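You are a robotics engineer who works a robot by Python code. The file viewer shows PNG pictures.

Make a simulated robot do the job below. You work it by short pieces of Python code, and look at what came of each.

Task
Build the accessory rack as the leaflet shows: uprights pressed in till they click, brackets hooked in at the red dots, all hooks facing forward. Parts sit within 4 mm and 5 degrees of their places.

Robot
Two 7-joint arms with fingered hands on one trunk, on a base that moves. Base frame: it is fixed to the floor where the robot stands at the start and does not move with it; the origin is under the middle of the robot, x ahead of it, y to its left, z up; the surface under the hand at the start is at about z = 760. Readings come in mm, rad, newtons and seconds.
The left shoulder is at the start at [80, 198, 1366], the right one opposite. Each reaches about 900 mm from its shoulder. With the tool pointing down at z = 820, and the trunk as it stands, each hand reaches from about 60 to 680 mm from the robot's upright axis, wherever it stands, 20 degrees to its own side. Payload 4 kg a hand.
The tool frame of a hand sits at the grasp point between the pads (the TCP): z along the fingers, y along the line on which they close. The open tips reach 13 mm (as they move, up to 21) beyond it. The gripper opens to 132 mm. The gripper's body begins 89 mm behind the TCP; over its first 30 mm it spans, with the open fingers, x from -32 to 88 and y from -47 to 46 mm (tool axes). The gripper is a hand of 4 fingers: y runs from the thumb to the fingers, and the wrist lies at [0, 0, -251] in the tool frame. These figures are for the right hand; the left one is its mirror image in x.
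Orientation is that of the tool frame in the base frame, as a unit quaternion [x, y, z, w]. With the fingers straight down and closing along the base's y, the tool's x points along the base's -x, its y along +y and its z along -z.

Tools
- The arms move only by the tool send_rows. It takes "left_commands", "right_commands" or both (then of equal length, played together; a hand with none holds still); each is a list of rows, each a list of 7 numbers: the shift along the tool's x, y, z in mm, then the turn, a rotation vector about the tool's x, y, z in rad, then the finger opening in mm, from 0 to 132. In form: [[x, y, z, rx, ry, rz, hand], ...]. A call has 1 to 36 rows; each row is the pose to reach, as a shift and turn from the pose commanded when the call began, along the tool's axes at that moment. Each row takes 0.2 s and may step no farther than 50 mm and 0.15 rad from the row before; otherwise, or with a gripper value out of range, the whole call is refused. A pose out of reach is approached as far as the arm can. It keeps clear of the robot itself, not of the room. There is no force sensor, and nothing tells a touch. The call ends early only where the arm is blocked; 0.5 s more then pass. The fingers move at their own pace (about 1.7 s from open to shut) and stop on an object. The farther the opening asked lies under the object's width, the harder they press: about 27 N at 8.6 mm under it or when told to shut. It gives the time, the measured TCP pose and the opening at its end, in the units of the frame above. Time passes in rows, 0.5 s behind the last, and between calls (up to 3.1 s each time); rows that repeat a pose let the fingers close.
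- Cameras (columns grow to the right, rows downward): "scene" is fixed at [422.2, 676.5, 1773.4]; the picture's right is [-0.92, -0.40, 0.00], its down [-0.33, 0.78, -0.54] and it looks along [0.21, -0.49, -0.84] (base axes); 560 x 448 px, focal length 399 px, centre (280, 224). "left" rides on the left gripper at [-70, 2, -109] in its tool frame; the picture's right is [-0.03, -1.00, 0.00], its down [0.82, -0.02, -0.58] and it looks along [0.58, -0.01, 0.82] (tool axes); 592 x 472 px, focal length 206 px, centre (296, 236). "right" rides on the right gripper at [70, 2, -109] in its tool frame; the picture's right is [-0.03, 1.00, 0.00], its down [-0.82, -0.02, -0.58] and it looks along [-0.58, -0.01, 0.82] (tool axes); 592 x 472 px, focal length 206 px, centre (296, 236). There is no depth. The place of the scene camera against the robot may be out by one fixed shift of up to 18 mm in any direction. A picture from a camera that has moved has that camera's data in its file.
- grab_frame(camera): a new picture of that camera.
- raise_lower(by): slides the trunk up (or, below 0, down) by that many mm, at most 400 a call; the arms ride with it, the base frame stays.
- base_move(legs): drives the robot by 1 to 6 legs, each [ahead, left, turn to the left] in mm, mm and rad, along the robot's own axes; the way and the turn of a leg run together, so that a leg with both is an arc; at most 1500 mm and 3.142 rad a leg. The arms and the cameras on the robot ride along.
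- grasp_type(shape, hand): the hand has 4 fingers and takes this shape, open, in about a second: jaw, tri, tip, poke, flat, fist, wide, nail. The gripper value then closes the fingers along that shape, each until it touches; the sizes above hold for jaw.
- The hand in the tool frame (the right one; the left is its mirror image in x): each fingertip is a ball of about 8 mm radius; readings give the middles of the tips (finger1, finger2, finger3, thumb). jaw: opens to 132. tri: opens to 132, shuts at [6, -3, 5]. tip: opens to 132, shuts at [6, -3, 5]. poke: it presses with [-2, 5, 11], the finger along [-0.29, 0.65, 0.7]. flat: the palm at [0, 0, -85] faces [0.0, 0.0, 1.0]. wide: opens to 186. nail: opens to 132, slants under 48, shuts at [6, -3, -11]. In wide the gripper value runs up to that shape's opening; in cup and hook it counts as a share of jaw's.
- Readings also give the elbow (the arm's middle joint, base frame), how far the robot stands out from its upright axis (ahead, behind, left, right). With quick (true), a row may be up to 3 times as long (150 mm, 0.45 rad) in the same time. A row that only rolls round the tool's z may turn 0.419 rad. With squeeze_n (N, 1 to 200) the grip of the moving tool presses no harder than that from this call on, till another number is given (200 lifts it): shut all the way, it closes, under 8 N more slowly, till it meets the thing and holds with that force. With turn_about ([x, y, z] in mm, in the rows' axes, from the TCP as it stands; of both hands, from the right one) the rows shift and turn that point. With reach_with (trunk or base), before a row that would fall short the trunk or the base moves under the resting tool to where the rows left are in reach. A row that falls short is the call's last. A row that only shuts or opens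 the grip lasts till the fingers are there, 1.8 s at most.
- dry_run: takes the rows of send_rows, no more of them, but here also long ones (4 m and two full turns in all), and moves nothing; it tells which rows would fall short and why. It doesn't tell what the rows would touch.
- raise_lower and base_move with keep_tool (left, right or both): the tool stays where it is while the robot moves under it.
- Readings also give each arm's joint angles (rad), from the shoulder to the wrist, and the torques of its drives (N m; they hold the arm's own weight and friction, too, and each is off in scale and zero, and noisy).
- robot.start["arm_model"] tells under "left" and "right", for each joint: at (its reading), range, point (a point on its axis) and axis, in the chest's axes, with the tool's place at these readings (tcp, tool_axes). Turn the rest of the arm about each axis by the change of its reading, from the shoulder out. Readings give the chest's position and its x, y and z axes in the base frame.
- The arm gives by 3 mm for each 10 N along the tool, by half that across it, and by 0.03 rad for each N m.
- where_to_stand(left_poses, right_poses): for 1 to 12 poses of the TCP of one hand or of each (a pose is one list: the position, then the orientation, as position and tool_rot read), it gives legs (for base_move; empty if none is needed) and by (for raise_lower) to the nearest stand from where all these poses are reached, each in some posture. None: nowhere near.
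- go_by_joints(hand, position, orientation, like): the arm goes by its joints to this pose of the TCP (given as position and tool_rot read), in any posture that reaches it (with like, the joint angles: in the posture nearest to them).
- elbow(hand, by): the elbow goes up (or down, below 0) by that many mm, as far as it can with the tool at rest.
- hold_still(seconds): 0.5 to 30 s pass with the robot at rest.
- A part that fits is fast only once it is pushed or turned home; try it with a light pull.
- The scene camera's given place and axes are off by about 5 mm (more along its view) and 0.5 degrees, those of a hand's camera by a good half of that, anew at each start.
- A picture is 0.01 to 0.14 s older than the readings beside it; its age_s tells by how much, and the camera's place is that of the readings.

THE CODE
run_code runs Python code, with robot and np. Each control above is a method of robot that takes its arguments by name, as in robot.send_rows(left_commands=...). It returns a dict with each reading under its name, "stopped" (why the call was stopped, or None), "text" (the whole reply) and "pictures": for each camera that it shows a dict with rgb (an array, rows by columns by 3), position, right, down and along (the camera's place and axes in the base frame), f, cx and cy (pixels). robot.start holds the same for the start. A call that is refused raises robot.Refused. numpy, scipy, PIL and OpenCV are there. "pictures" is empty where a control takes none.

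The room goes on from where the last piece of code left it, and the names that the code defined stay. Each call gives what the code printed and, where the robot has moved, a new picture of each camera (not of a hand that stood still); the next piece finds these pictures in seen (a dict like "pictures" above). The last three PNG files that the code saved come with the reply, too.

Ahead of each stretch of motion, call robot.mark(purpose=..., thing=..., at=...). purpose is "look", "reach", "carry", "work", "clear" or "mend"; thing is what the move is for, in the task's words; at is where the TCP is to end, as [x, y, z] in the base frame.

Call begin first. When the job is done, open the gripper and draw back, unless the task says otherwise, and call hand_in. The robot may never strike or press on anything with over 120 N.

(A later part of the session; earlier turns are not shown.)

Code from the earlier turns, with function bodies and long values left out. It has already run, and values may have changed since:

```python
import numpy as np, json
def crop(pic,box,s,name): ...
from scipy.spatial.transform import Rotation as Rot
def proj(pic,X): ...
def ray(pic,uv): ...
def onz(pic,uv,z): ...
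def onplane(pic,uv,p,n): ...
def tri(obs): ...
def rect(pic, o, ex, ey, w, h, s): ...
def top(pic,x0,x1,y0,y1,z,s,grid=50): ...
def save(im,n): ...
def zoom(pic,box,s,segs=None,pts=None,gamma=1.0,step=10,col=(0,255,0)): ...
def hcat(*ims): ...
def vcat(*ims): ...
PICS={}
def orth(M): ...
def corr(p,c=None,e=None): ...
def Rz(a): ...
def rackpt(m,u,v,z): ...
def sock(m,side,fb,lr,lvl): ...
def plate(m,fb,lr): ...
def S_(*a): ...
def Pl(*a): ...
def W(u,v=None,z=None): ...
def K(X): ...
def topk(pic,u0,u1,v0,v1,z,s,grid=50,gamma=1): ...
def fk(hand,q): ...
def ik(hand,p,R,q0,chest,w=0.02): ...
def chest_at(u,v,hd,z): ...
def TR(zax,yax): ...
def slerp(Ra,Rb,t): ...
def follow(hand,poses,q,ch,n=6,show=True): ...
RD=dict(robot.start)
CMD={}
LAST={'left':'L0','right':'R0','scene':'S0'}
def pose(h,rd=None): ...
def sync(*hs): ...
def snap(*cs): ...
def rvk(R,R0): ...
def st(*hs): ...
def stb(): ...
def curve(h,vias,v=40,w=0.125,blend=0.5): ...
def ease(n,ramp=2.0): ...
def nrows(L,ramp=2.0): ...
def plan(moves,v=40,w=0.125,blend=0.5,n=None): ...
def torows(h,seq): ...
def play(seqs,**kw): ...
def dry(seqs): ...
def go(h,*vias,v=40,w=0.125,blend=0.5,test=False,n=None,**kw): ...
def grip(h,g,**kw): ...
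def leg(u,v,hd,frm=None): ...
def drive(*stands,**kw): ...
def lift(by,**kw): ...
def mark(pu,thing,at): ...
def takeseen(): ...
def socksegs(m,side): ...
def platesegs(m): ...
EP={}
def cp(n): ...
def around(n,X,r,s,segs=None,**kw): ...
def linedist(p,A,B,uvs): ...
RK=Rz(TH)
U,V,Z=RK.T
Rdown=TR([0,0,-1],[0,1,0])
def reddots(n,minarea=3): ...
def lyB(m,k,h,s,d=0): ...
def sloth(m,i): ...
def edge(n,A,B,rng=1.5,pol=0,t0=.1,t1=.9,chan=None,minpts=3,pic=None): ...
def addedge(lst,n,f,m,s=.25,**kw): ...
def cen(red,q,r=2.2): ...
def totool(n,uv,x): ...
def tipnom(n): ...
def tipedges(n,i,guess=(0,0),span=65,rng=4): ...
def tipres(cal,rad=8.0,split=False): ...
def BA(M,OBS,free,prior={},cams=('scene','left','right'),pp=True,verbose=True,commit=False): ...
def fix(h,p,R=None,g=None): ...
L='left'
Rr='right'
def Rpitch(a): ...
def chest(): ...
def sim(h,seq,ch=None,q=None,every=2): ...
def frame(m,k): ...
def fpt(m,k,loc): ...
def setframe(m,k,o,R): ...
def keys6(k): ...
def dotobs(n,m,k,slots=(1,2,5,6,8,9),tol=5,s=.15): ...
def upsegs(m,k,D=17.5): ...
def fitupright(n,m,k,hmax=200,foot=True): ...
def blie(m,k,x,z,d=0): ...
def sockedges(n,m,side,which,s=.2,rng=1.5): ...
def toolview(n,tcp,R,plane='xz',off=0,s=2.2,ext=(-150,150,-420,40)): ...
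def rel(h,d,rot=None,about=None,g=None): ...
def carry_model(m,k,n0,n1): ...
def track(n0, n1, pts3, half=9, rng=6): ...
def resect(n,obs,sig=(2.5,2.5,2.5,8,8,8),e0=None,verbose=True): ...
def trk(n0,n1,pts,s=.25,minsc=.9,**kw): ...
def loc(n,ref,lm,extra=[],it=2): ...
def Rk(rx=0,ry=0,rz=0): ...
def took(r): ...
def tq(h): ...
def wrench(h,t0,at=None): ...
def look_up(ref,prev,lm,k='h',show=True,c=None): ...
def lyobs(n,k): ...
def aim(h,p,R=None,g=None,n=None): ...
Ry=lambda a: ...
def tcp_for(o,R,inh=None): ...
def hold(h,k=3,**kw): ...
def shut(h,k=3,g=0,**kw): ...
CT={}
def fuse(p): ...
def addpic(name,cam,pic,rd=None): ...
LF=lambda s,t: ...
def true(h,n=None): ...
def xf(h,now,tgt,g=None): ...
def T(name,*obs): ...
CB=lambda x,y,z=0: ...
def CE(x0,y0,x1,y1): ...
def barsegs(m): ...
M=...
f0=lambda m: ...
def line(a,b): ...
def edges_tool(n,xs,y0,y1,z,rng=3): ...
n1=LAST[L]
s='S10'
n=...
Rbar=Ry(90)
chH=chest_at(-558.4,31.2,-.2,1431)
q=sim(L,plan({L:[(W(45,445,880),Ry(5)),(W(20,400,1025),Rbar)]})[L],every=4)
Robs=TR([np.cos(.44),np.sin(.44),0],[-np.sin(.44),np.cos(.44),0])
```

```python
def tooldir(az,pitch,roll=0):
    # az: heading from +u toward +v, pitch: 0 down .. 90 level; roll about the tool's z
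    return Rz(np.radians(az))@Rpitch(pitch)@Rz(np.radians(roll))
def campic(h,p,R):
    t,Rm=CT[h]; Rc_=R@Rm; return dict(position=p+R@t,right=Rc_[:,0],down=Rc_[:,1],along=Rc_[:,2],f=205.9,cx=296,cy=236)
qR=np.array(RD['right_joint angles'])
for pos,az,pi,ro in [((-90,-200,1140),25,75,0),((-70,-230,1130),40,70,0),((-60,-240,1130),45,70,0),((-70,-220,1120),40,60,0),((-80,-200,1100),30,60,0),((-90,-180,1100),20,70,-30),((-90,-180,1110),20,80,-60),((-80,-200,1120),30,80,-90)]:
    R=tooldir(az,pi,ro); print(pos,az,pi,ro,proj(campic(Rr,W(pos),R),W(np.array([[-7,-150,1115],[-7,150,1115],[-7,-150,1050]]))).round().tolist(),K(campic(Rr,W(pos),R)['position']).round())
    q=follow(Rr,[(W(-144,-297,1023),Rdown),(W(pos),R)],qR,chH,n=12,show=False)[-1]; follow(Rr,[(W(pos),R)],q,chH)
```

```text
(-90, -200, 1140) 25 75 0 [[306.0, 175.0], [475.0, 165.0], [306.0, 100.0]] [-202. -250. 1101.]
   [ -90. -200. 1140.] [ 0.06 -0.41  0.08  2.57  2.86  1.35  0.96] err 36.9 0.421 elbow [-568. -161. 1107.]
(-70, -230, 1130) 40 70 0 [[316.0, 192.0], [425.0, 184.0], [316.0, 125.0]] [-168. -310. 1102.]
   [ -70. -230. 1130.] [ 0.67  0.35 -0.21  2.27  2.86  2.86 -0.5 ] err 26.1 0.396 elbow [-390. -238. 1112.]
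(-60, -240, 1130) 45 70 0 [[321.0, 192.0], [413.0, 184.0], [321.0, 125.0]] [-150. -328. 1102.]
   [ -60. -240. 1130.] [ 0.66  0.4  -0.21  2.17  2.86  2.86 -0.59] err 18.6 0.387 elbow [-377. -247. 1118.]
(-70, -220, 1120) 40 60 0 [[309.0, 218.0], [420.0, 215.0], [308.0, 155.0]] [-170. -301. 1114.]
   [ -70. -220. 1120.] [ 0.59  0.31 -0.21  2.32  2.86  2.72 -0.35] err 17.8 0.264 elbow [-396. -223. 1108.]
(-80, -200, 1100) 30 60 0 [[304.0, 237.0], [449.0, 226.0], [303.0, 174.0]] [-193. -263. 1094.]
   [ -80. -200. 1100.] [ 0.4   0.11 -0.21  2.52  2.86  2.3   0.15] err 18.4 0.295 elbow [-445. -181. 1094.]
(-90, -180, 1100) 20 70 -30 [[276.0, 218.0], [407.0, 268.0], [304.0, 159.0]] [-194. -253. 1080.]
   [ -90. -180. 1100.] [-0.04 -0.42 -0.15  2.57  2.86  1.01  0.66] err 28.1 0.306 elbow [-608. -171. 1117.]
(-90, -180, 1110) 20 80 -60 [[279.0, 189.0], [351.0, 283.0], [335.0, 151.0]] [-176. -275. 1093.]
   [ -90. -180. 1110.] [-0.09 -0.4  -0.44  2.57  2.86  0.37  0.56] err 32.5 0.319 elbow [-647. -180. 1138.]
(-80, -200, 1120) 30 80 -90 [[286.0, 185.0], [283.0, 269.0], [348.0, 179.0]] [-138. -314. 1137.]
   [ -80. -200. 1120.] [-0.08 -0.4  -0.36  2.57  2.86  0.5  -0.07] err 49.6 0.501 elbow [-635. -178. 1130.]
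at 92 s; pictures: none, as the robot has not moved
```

```python
for pos,az,pi,ro in [((-70,-190,1130),-5,60,0),((-70,-170,1130),0,60,0),((-60,-200,1110),-5,50,0),((-70,-160,1100),0,55,0),((-80,-150,1090),3,50,0),((-60,-220,1130),-12,60,0)]:
    R=tooldir(az,pi,ro); print(pos,az,pi,ro,proj(campic(Rr,W(pos),R),W(np.array([[-7,-150,1115],[-7,150,1115],[-7,-150,1050]]))).round().tolist(),K(campic(Rr,W(pos),R)['position']).round())
    q=follow(Rr,[(W(-144,-297,1023),Rdown),(W(np.array(pos)+[-20,0,-40]),tooldir(az,pi/2,ro)),(W(pos),R)],qR,chH,n=8)
```

```text
(-70, -190, 1130) -5 60 0 [[347.0, 206.0], [752.0, 195.0], [347.0, 131.0]] [-198. -177. 1124.]
   [-144. -297. 1023.] [ 0.37 -0.35  1.02  1.38  1.87  2.83 -0.07] err 0.0 0.000 elbow [-411. -193. 1165.]
   [ -90. -190. 1090.] [ 0.05 -0.3   0.53  2.12  2.26  2.33  0.74] err 0.0 0.000 elbow [-455. -167. 1116.]
   [ -70. -190. 1130.] [ 0.02 -0.44  0.21  2.42  2.7   1.35  1.24] err 0.0 0.000 elbow [-556. -164. 1108.]
(-70, -170, 1130) 0 60 0 [[318.0, 207.0], [652.0, 199.0], [317.0, 133.0]] [-199. -168. 1124.]
   [-144. -297. 1023.] [ 0.37 -0.35  1.02  1.38  1.87  2.83 -0.07] err 0.0 0.000 elbow [-411. -193. 1165.]
   [ -90. -170. 1090.] [ 0.01 -0.3   0.54  2.12  2.29  2.33  0.7 ] err 0.0 0.000 elbow [-456. -166. 1116.]
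   [ -70. -170. 1130.] [ 0.02 -0.45  0.21  2.42  2.78  1.35  1.17] err 0.0 0.000 elbow [-557. -164. 1108.]
(-60, -200, 1110) -5 50 0 [[361.0, 238.0], [797.0, 227.0], [357.0, 165.0]] [-187. -187. 1126.]
   [-144. -297. 1023.] [ 0.37 -0.35  1.02  1.38  1.87  2.83 -0.07] err 0.0 0.000 elbow [-411. -193. 1165.]
   [ -80. -200. 1070.] [ 0.08 -0.24  0.56  1.99  2.24  2.38  0.67] err 0.0 0.000 elbow [-435. -170. 1120.]
   [ -60. -200. 1110.] [ 0.07 -0.35  0.32  2.3   2.63  1.67  1.08] err 0.0 0.000 elbow [-509. -164. 1105.]
(-70, -160, 1100) 0 55 0 [[308.0, 245.0], [638.0, 239.0], [307.0, 176.0]] [-199. -158. 1105.]
   [-144. -297. 1023.] [ 0.37 -0.35  1.02  1.38  1.87  2.83 -0.07] err 0.0 0.000 elbow [-411. -193. 1165.]
   [ -90. -160. 1060.] [-0.03 -0.3   0.5   2.07  2.32  2.25  0.78] err 0.0 0.000 elbow [-462. -166. 1113.]
   [ -70. -160. 1100.] [-0.03 -0.44  0.24  2.35  2.72  1.41  1.2 ] err 0.0 0.000 elbow [-551. -168. 1108.]
(-80, -150, 1090) 3 50 0 [[294.0, 262.0], [587.0, 256.0], [293.0, 196.0]] [-208. -155. 1106.]
   [-144. -297. 1023.] [ 0.37 -0.35  1.02  1.38  1.87  2.83 -0.07] err 0.0 0.000 elbow [-411. -193. 1165.]
   [-100. -150. 1050.] [-0.04 -0.32  0.51  2.06  2.32  2.29  0.73] err 0.0 0.000 elbow [-466. -165. 1114.]
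   [ -80. -150. 1090.] [-0.03 -0.44  0.28  2.33  2.71  1.55  1.09] err 0.0 0.000 elbow [-544. -168. 1108.]
(-60, -220, 1130) -12 60 0 [[396.0, 204.0], [1086.0, 181.0], [398.0, 118.0]] [-186. -191. 1124.]
   [-144. -297. 1023.] [ 0.37 -0.35  1.02  1.38  1.87  2.83 -0.07] err 0.0 0.000 elbow [-411. -193. 1165.]
   [ -80. -220. 1090.] [ 0.1  -0.26  0.53  2.08  2.23  2.32  0.8 ] err 0.0 0.000 elbow [-443. -170. 1117.]
   [ -60. -220. 1130.] [ 0.04 -0.4   0.22  2.38  2.59  1.38  1.33] err 0.0 0.000 elbow [-541. -163. 1105.]
at 92 s; pictures: none, as the robot has not moved
```

```python
CMD[L]=true(L)
go(L,(W(45,445,880),Ry(5)),(W(20,400,1025),Rbar),v=25,w=.1); print(RD['left_gripper_width'],RD['trunk travel left (down, up)'])
lift(RD['trunk travel left (down, up)'][1]-3); snap(L); st(); stb(); print(RD['left_fingertips'])
n=LAST[L]; EP[n]=np.zeros(6); print(*edges_tool(n,(-95,-35),12.4,-12,1)); print(*edges_tool(n,(60,150),12.4,-12,1))
```

```text
21.3 [-699.0, 141.0]
left at [  19.88  400.67 1160.2 ] -cmd [0. 0. 0.] rot-cmd [0. 0. 0.] w 21.3 q [ 0.34  0.41  1.12  0.54  1.85  2.85 -1.62]
right at [-143.15 -297.33 1025.9 ] -cmd [0. 0. 0.] rot-cmd [0. 0. 0.] w 132.0 q [ 0.37 -0.39  1.1   1.35  1.86  2.85 -0.08]
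base [-558.43   31.17] hd -0.2 chest z 1426.7 t 98.3 {'left': 'L35', 'right': 'R3', 'scene': 'S10'}
[[-18.2, 17.5, 5.1], [17.6, 18.2, 4.8], [18.2, -17.3, 5.1], [-19.3, -17.9, 5.2]]
[[[-88.57  12.91]
  [-48.84  12.67]]

 [[-88.51 -11.08]
  [-47.79 -11.37]]] [23.99 24.03]
[[[ 70.57  11.84]
  [132.13  11.39]]

 [[ 70.64 -12.31]
  [132.5  -14.05]]] [24.15 25.45]
at 98 s; pictures: scene, right, left
```

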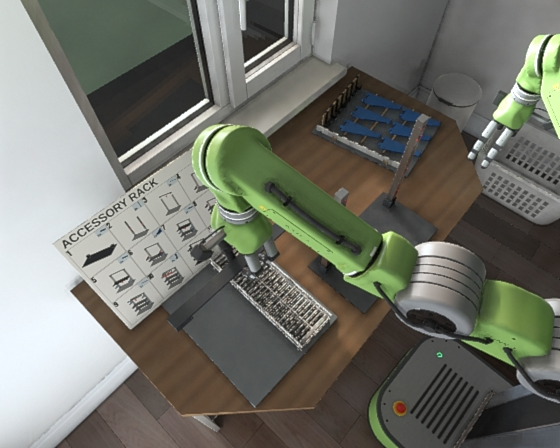

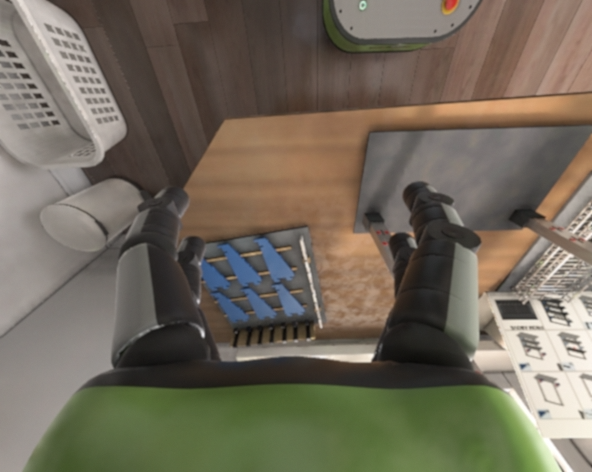

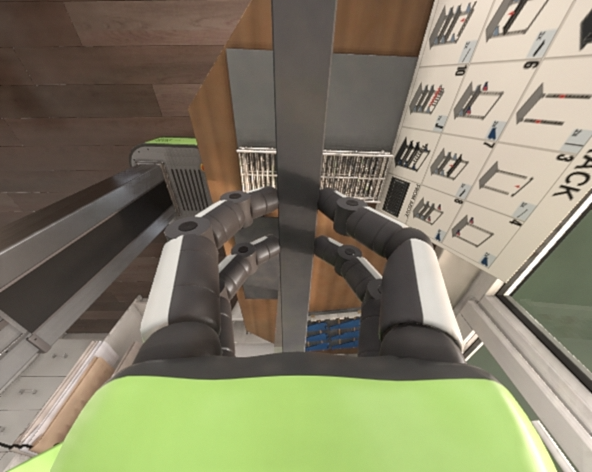

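```python
snap('scene',Rr)
save(hcat(*[zoom(cp(n),(250,160,345,290),7,gamma=.55) for n in['L34','L35']]),'a.png')
pm,Rm=true(L,'L35'); BIN=(np.array([1.5,.3,1.0]),np.array([[0,-1,0],[-1,0,0],[0,0,-1.]])); setframe(M,'c',pm+Rm@BIN[0],Rm@BIN[1])
M.update(cw=24.3,cL=330.6,ct=5.3,ch=16.5,cc=30.6)
save(hcat(around(LAST['scene'],fpt(M,'c',[0,120,0]),(40,35),9,barsegs(M),gamma=.55),around(LAST['scene'],fpt(M,'c',[0,120,0]),(40,35),9,gamma=.55)),'b.png')
lo,lR=frame(M,'l'); save(rect(cp('L35'),lo+lR@[0,210,300],-lR[:,1],-lR[:,2],420,300,3.6),'c.png')
```

```text
at 98 s; pictures: a.png, b.png, c.png
```

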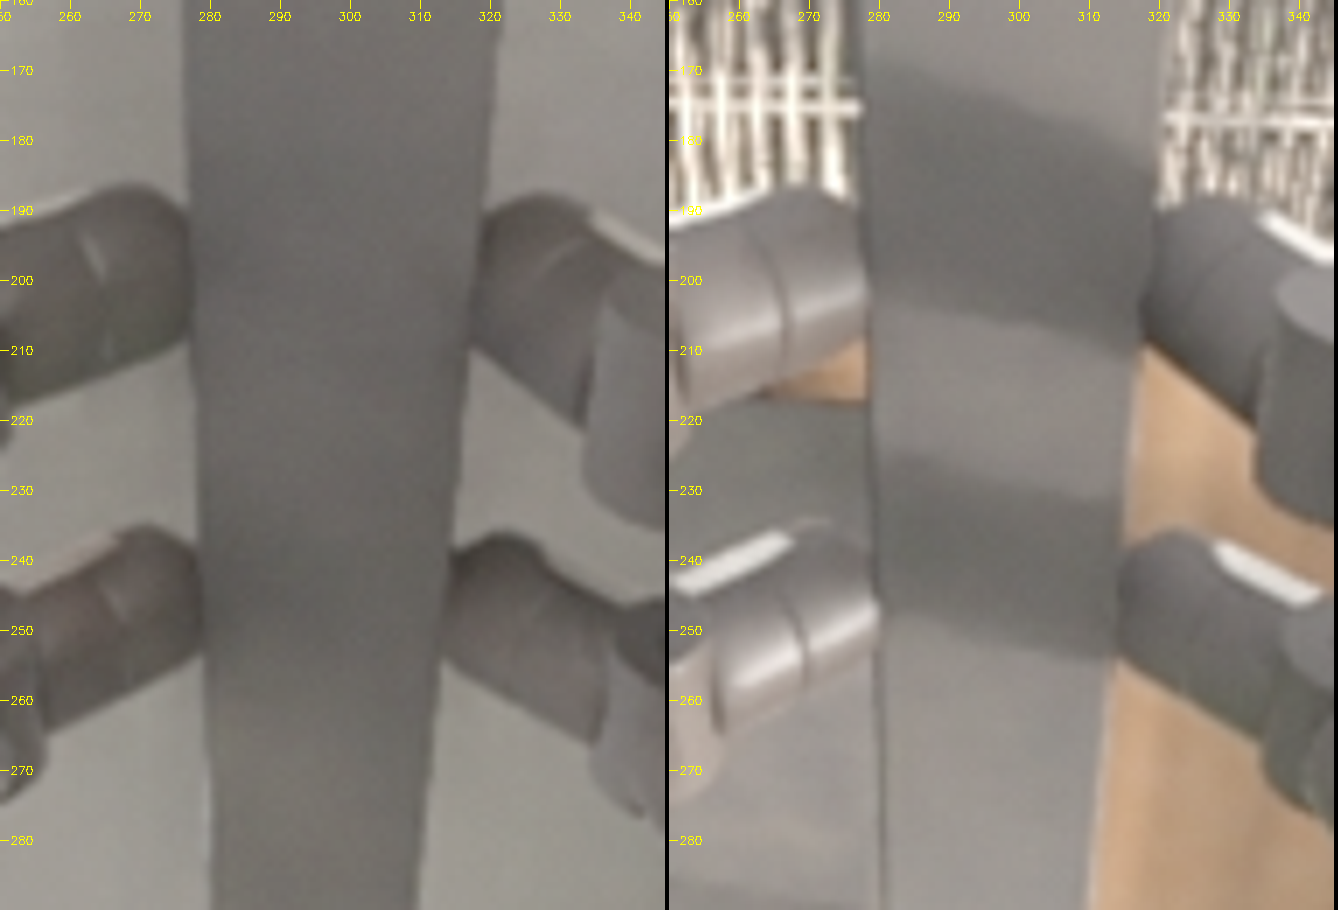

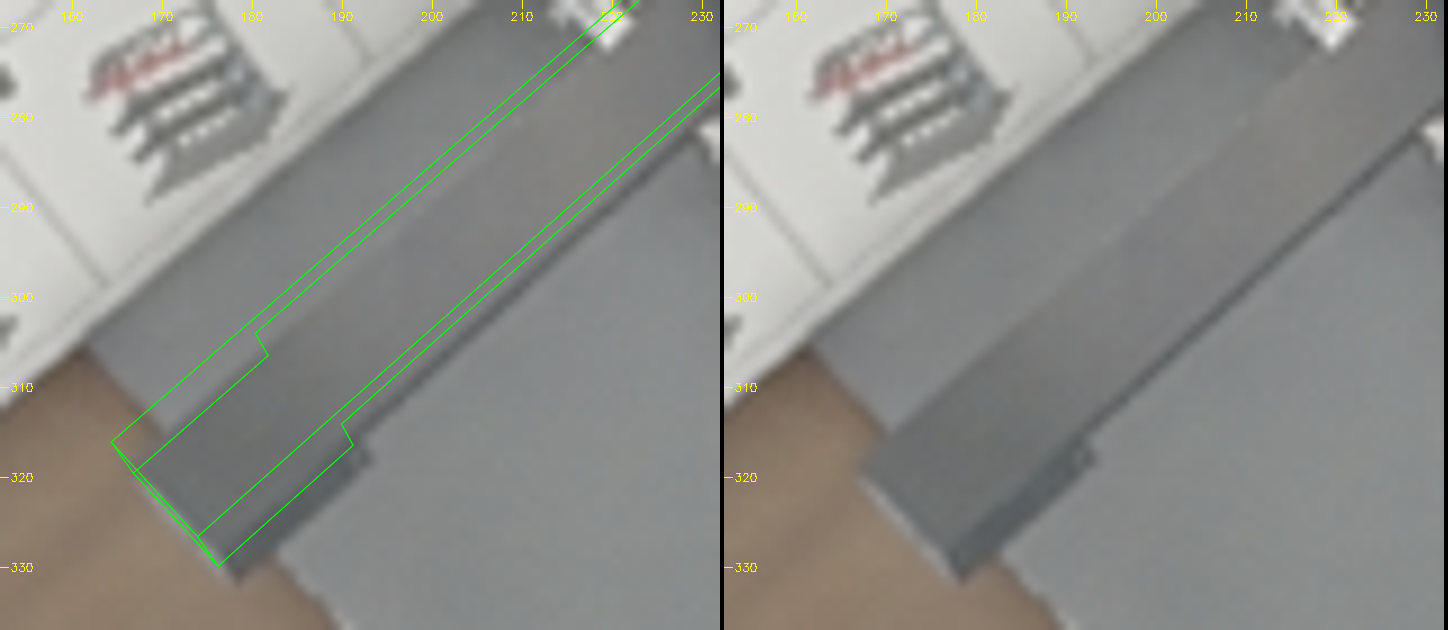

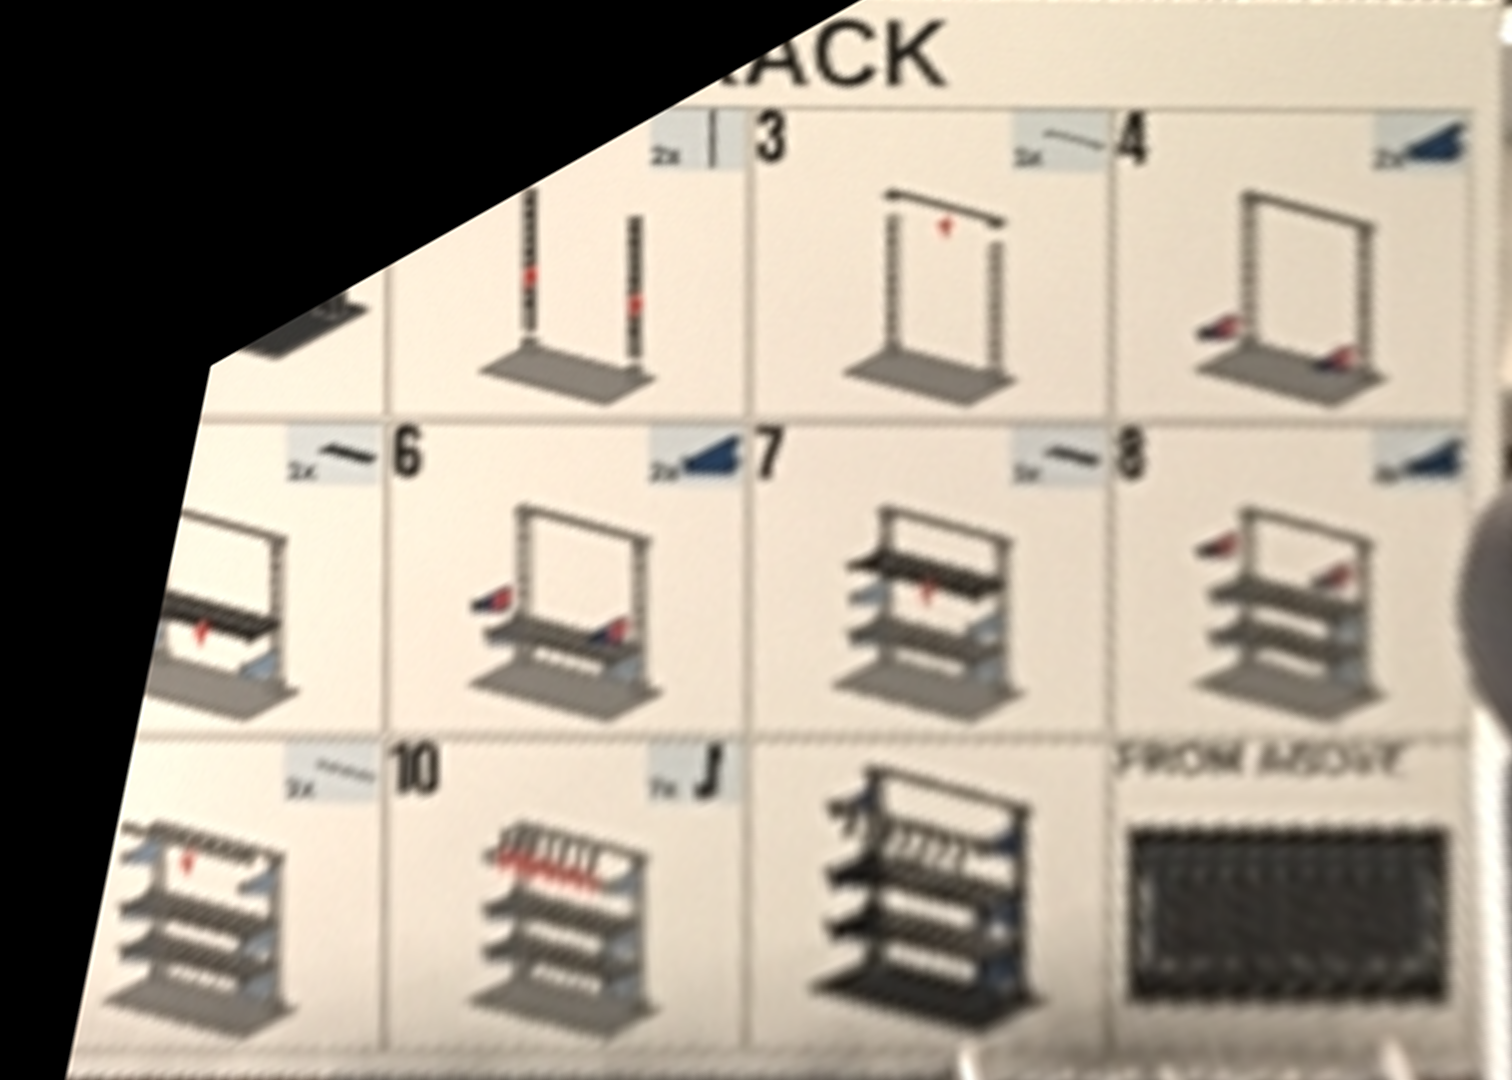

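```python
BIN=(np.array([1.5,.4,1.8]),BIN[1])
PR=K(fpt(M,'r',[9,0,M['uL']])); PQ=K(fpt(M,'q',[9,0,M['uL']])); print(PR,PQ)
PR=np.array([2.3,-149.5,1115.7]); PQ=np.array([2.0,150.3,1115.7])
def barpose(cap,rx,ry,rz=0):
    R=Rk(rx,ry,rz); return W(cap)-R@[0,-150,-16.5],R
pt,Rh=tcp_for(*barpose(PR+[2,-2,9],2.5,4),BIN); print(K(pt))
CMD[L]=true(L); EP[LAST[Rr]]=np.zeros(6); CMD[Rr]=true(Rr)
Robs=tooldir(0,55)
s=plan({L:[(W(8,100,1163),Rbar),(pt+Z*8,Rh),(pt,Rh)],Rr:[(W(-100,-200,1060),tooldir(0,27)),(W(-62,-160,1105),Robs)]},v=28,w=.1)
r=dry(s)
if 'every row' in r['text']:
    mark('carry','top bar',W(2,0,1123))
    play(s); snap(L,Rr,'scene'); st()
    for h in(L,Rr): EP[LAST[h]]=np.zeros(6)
    pm,Rm=true(L); setframe(M,'c',pm+Rm@BIN[0],Rm@BIN[1]); sg=barsegs(M)+upsegs(M,'r',18)+upsegs(M,'q',18)
    save(hcat(around(LAST[Rr],W(PR),(45,70),7,sg,gamma=.7),around(LAST[Rr],W(PR),(45,70),7,gamma=.7)),'a.png')
    save(hcat(around(LAST['scene'],W(PQ),(30,30),11,sg,gamma=.7),around(LAST['scene'],W(PQ),(30,30),11,gamma=.7)),'b.png')
```

```text
[   2.33 -149.15 1116.94] [   1.42  150.16 1115.1 ]
[   6.21   -0.94 1149.51]
17 rows: every row is in reach
left fingertips at the last pose, as now bent (base frame): [[442.0, 70.0, 1147.0], [430.0, 36.0, 1145.0], [464.0, 24.0, 1143.0], [476.0, 59.0, 1144.0]]
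right fingertips at the last pose, as now bent (base frame): [[352.0, -6.0, 1088.0], [372.0, -13.0, 1117.0], [321.0, -152.0, 1117.0], [302.0, -145.0, 1088.0]]
left at [   6.14   -2.97 1150.  ] -cmd [-0.07 -2.03  0.49] rot-cmd [-0.15 -0.05 -0.  ] w 21.0 q [-0.45  0.57  1.06  0.3   1.99  2.69 -0.69]
right at [ -64.9  -159.59 1104.7 ] -cmd [-2.9   0.41 -0.3 ] rot-cmd [0.22 0.04 0.16] w 132.0 q [-0.04 -0.5   0.38  2.3   2.7   1.45  1.19]
at 103 s; pictures: scene, right, left, a.png, b.png
```

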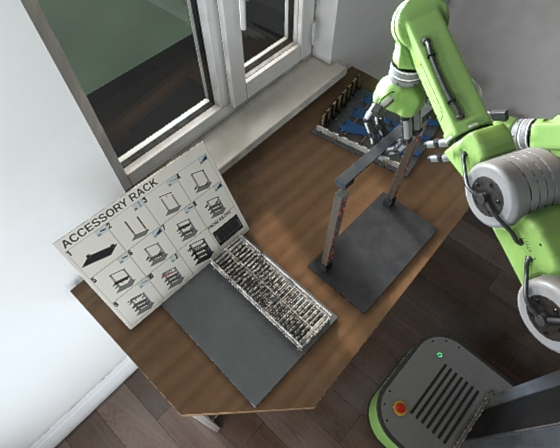

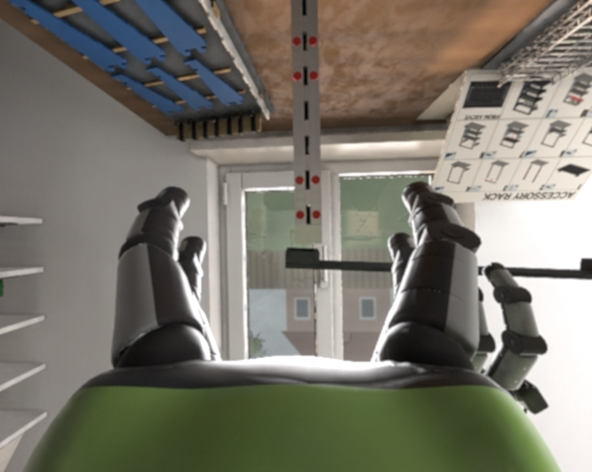

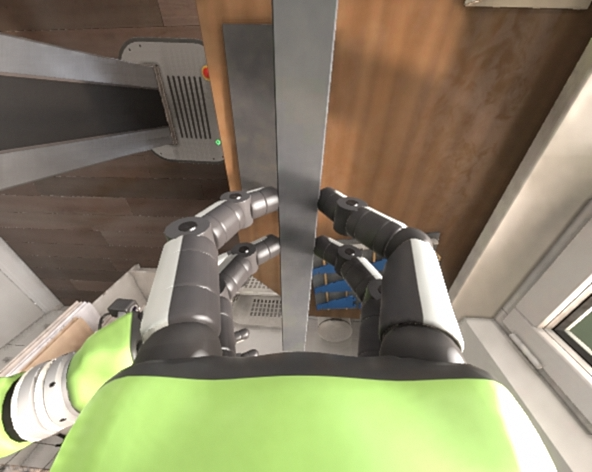

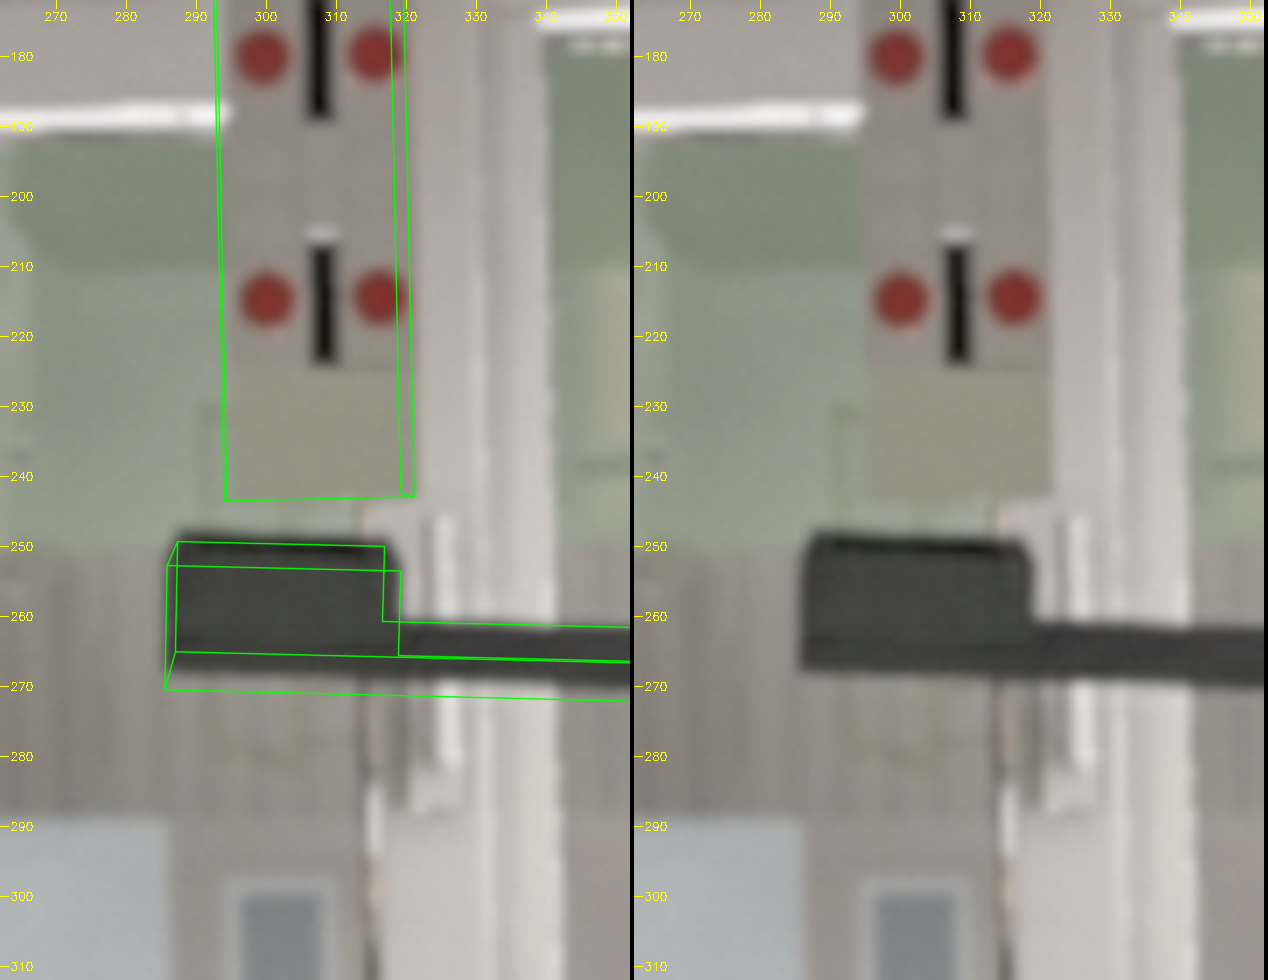

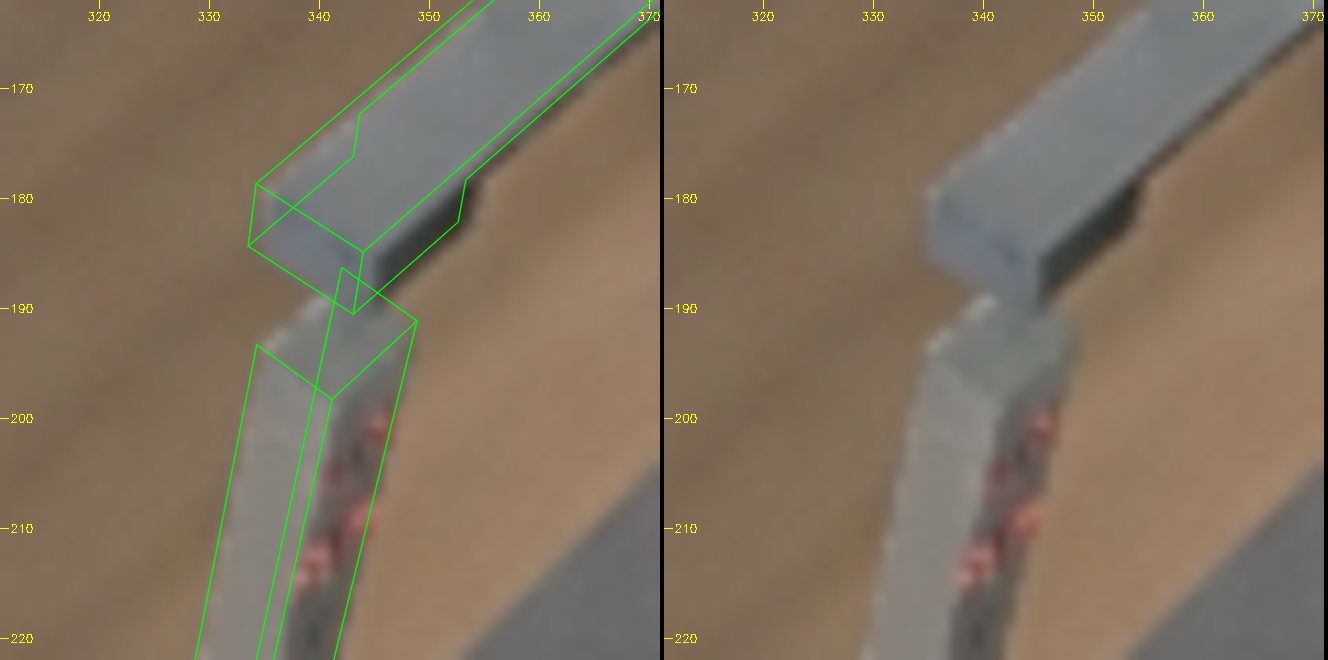

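```python
M.update(rx=-6.9,ry=-149.5,rz=767.3,rrx=0,rry=0,rrz=0,qx=-6.8,qy=150.2,qz=767.0,qrx=0,qry=0,qrz=0,ud=18)
def FE(k,a,b): return lambda m:(fpt(m,k,a(m) if callable(a) else a),fpt(m,k,b(m) if callable(b) else b))
def bl(x,y,z):  # x in half widths, y in mm or end names, z names
    return lambda m:[x*m['cw']/2,{'R':-m['cL']/2,'r':-m['cL']/2+m['cc'],'L':m['cL']/2,'l':m['cL']/2-m['cc']}.get(y,y),{'t':0,'b':-m['ct'],'c':-m['ch']}[z]]
def barobs(nR,nS,nL,m,rng=2,engaged=False):
    ob=dotobs(nR,m,'r',slots=(1,2,5,6),tol=4)
    if not engaged: addedge(ob,nR,FE('r',lambda m:[0,11,m['uL']],lambda m:[0,5,m['uL']]),m,rng=rng,s=.4)
    E=[(bl(-1,'R','t'),bl(-1,-80,'t')),(bl(1,-128,'b'),bl(1,-80,'b')),(bl(-1,'R','t'),bl(-1,'R','c')),(bl(-1,'r','b'),bl(-1,'r','c')),(bl(-1,85,'t'),bl(-1,118,'t')),(bl(1,85,'b'),bl(1,118,'b'))]
    E+=[(bl(-1,'R','c'),bl(-1,'r','c'))] if engaged else [(bl(1,'R','c'),bl(1,'r','c'))]
    for a,b in E: addedge(ob,nR,FE('c',a,b),m,rng=rng,s=.3)
    for a,b in [(bl(1,'L','t'),bl(1,60,'t')),(bl(-1,125,'b'),bl(-1,50,'b')),(bl(-1,'L','c'),bl(-1,'l','c')),(bl(1,'L','t'),bl(1,'L','c')),(bl(1,'L','c'),bl(0,'L','c'))]: addedge(ob,nS,FE('c',a,b),m,rng=min(rng,1.5),s=.3)
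    for a,b in [([18,12.5,330],[18,12.5,200]),([0,-12.5,330],[0,-12.5,200])]: addedge(ob,nS,FE('q',a,b),m,rng=1.5,s=.3)
    if nL:
        for x in(1,-1):
            for y0,y1 in((95,35),(-50,-150)): addedge(ob,nL,FE('c',bl(x,y0,'t'),bl(x,y1,'t')),m,rng=rng,s=.4)
        for f in [lambda m:(rackpt(m,-m['pf'],170,m['zp']),rackpt(m,-m['pf'],20,m['zp'])),lambda m:(rackpt(m,-150,m['pw']/2,m['zp']),rackpt(m,-80,m['pw']/2,m['zp']))]: addedge(ob,nL,f,m,rng=2,s=.5)
    return ob
nR,nS,nL=LAST[Rr],LAST['scene'],LAST[L]; print(nR,nS,nL)
resect(nR,dotobs(nR,M,'r',slots=(1,2,5,6),tol=4),sig=(1.3,1.3,1.3,4,4,4))
M['cz']-=1.5; M['cx']-=1.5; M['cy']-=.5
EP[nS]=np.zeros(6)
for it in range(3):
    ob=barobs(nR,nS,nL,M)
    M,rs=BA(M,ob,keys6('c')+['cw','ct','ch','cc','uL','cL'],prior={'cw':(24.2,.3),'ct':(5,.7),'ch':(16,1),'cc':(31,.5),'uL':(348.5,1),'cL':(331,.5)},cams=(),pp=[nR,nS,nL],commit=True,verbose=it==2)
def caps(): return K(fpt(M,'c',[0,-150,-M['ch']]))-K(fpt(M,'r',[9,0,M['uL']])),K(fpt(M,'c',[0,150,-M['ch']]))-K(fpt(M,'q',[9,0,M['uL']]))
print(caps(),[(RK.T@EP[n][:3],RK.T@EP[n][3:]) for n in(nR,nS,nL)]); print(np.concatenate(rs))
pm,Rm=true(L); o,R=frame(M,'c'); print(Rm.T@(o-pm),np.degrees(Rot.from_matrix(Rm.T@R@BIN[1].T).as_rotvec()))
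def showbar():
    sg=barsegs(M)+upsegs(M,'r',18)+upsegs(M,'q',18); nR,nS=LAST[Rr],LAST['scene']
    save(vcat(hcat(around(nR,W(PR),(35,30),10,sg,gamma=.6),around(nR,W(PR),(35,30),10,gamma=.6)),hcat(around(nS,W(PQ),(29,20),12,sg,gamma=.7),around(nS,W(PQ),(29,20),12,gamma=.7))),'a.png')
showbar()
```

```text
R5 S12 L36
R5 shift [ 0.08 -1.25 -0.58] rot [-0.39 -1.16 -2.01] sd [0.54 0.63 0.43 1.15 2.49 3.33] rms 1.51 n 8
cx=7.21(0.70) cy=-6.39(0.34) cz=1147.32(0.38) crx=2.95(0.08) cry=3.11(1.30) crz=0.60(0.19) cw=24.25(0.21) ct=4.06(0.51) ch=16.16(0.52) cc=31.31(0.29) uL=349.63(0.28) cL=331.10(0.48)
rms {'L36': 0.78, 'R5': 1.11, 'S12': 1.06}
(array([ 5.59, -5.86,  6.51]), array([ 2.77, -5.97, 22.33])) [(array([ 0.22, -1.25, -0.48]), array([-0.66, -0.51, -1.89])), (array([ 0.39, -0.17,  0.21]), array([-0.64, -3.37, -2.09])), (array([ 0.13, -0.51, -0.46]), array([-1.65,  1.5 ,  3.13]))]
[-0.25  1.04 -0.77 -0.06  0.3  -0.57  0.52  0.14 -1.86  0.45  3.78 -2.05 -2.6  -0.68  1.51  1.58 -0.21 -0.21  0.    0.04 -0.22 -0.8  -0.15 -0.32  0.81 -0.38 -0.68  0.03
  0.19  0.91  0.31  0.22 -0.31  0.38 -2.73 -1.91  1.62  1.05 -0.13 -0.04  0.18  0.25 -0.39  0.42 -0.55  0.08 -0.03  0.04 -0.27 -0.13  0.2  -0.2  -0.71  2.54 -0.11 -0.16
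  0.23 -0.44]
[ 2.39 -0.8   1.79] [ 0.9  -0.65 -0.47]
at 103 s; pictures: a.png
```

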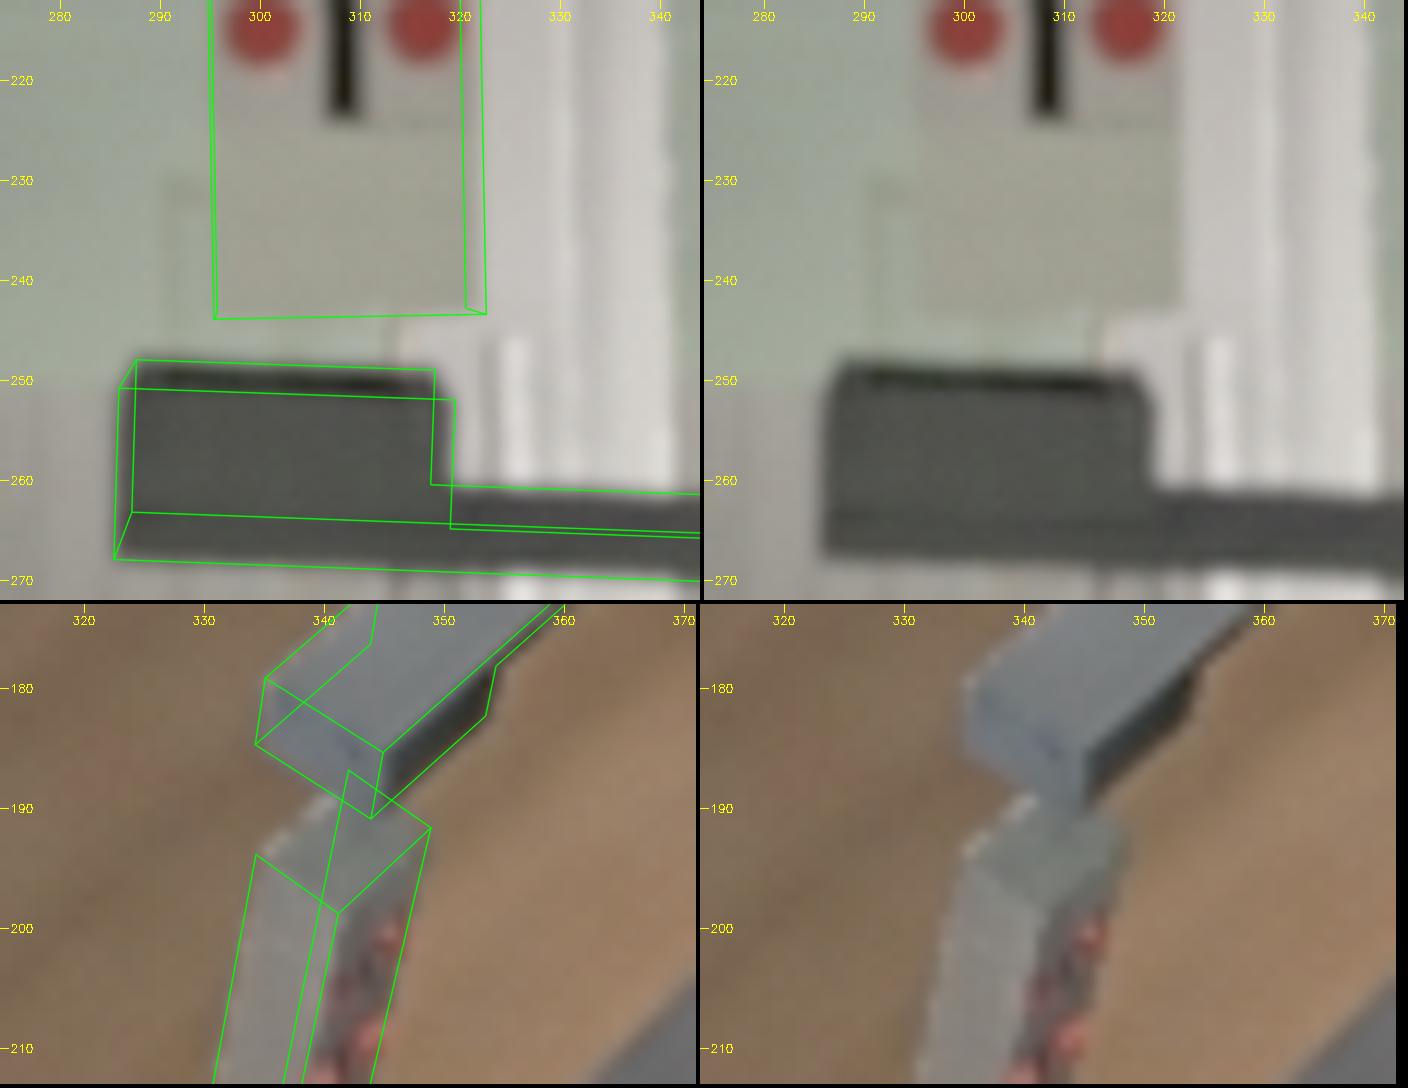

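```python
def barpose(off,rx,ry,rz=0):
    R=Rk(rx,ry,rz); return fpt(M,'r',[9,0,M['uL']])+RK@np.array(off,float)-R@[0,-150,-M['ch']],R
def lookbar(engaged=False,rng=2):
    pR,pL,pS=LAST[Rr],LAST[L],LAST['scene']; snap(L,Rr,'scene'); st(L); nR,nS,nL=LAST[Rr],LAST['scene'],LAST[L]
    EP[nR]=EP[pR].copy(); EP[nL]=EP[pL].copy(); EP[nS]=EP[pS].copy(); resect(nR,dotobs(nR,M,'r',slots=(1,2,5,6),tol=5),sig=(1.3,1.3,1.3,4,4,4),verbose=False)
    carry_model(M,'c',pL,nL)
    for it in range(4):
        ob=barobs(nR,nS,nL,M,rng=rng if it<2 else 1.5,engaged=engaged)
        m,rs=BA(M,ob,keys6('c'),prior={'cry':(M['cry'],2)},cams=(),pp=[nR,nS,nL],commit=True,verbose=it==3); M.update(m)
    print(caps()); pm,Rm=true(L); o,R=frame(M,'c'); print('in hand',Rm.T@(o-pm),np.degrees(Rot.from_matrix(Rm.T@R@BIN[1].T).as_rotvec()),RD['left_gripper_width']); showbar()
M['cx']-=.5; M['crz']=.35; now=frame(M,'c')
mark('work','top bar',W(2,0,1123))
go(L,*[xf(L,now,barpose(o,3.3,4.8)) for o in([2.6,-2.2,2.5],[2.6,-2.2,-1.2],[-2.3,1.8,-1.6],[-2.0,1.5,-4.5])],v=2.5,w=.02,blend=.15)
lookbar(engaged=True,rng=3)
```

```text
left at [   1.17    3.95 1140.3 ] -cmd [-0.21 -2.32  0.96] rot-cmd [-0.02 -0.26 -0.02] w 20.5 q [-0.44  0.54  1.08  0.28  1.99  2.7  -0.72]
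cx=2.95(0.57) cy=0.03(0.19) cz=1138.26(0.24) crx=2.41(0.07) cry=4.54(0.49) crz=1.30(0.18)
rms {'L37': 0.24, 'R6': 0.79, 'S13': 1.09}
(array([ 2.71,  0.36, -1.19]), array([-3.69,  0.32, 11.96]))
in hand [ 2.86 -1.18  1.99] [ 0.97  0.32 -1.51] 20.5
at 105 s; pictures: scene, left, a.png
```

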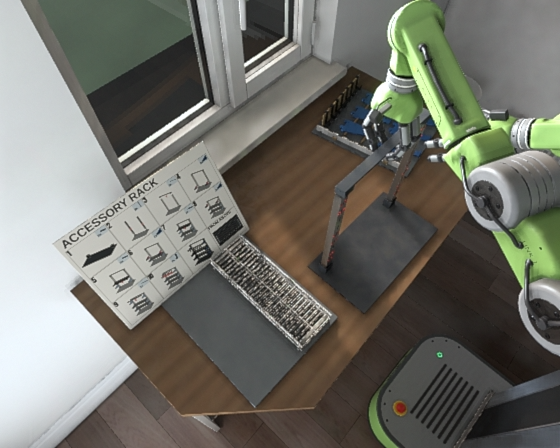

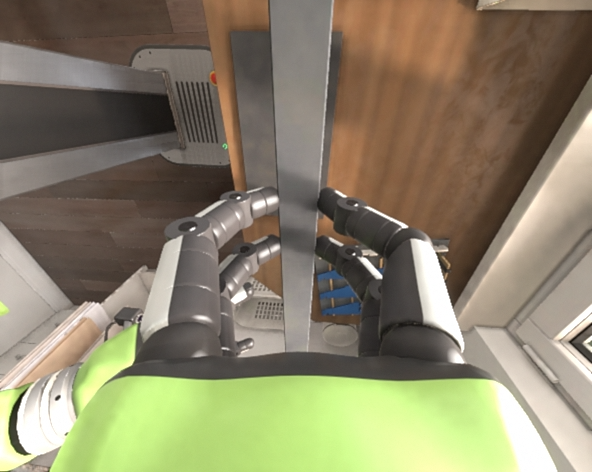

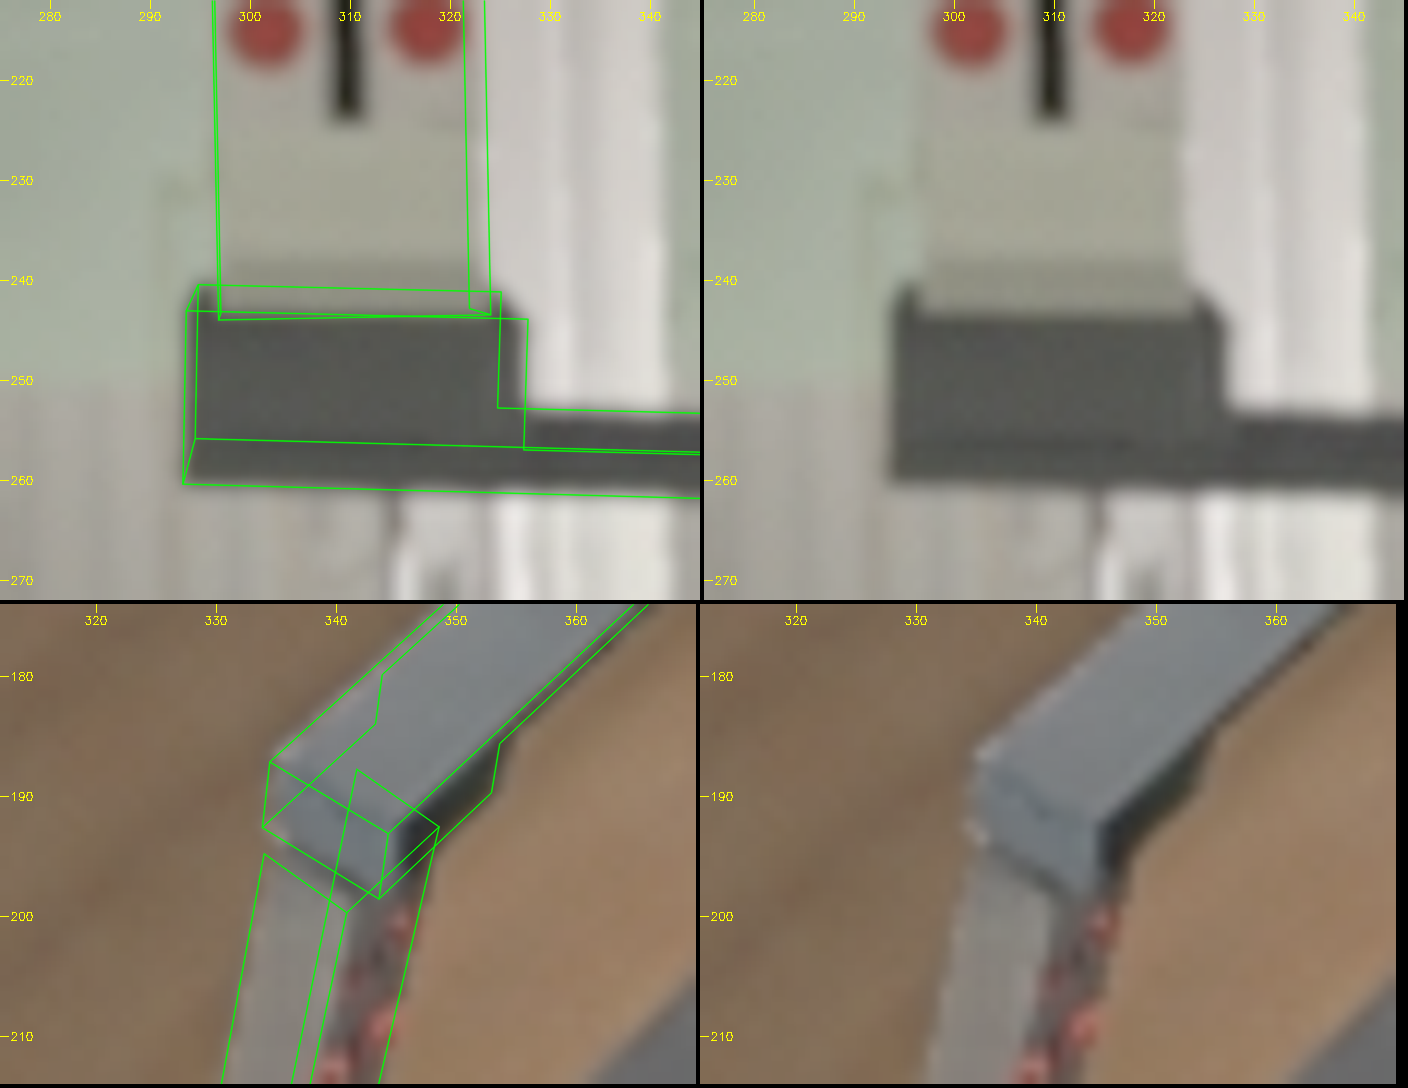

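```python
go(L,rel(L,[0.5,-1.2,-0.5],rot=[0,0,-1.3]),rel(L,[0.5,-1.2,-3],rot=[0,0,-1.3]),v=2,w=.01,blend=.15)
lookbar(engaged=True,rng=3)
```

```text
left at [   2.06    3.84 1136.3 ] -cmd [ 0.18 -1.22 -0.04] rot-cmd [-0.17 -0.16  0.3 ] w 20.5 q [-0.44  0.55  1.06  0.29  2.    2.69 -0.72]
cx=3.63(0.56) cy=0.30(0.19) cz=1134.76(0.24) crx=1.32(0.07) cry=4.31(0.47) crz=0.78(0.18)
rms {'L38': 0.2, 'R7': 0.84, 'S14': 1.07}
(array([ 2.23,  0.22, -1.8 ]), array([-1.71,  0.41,  5.55]))
in hand [ 2.15 -1.27  1.68] [ 1.21  1.42 -1.99] 20.5
at 106 s; pictures: scene, left, a.png
```

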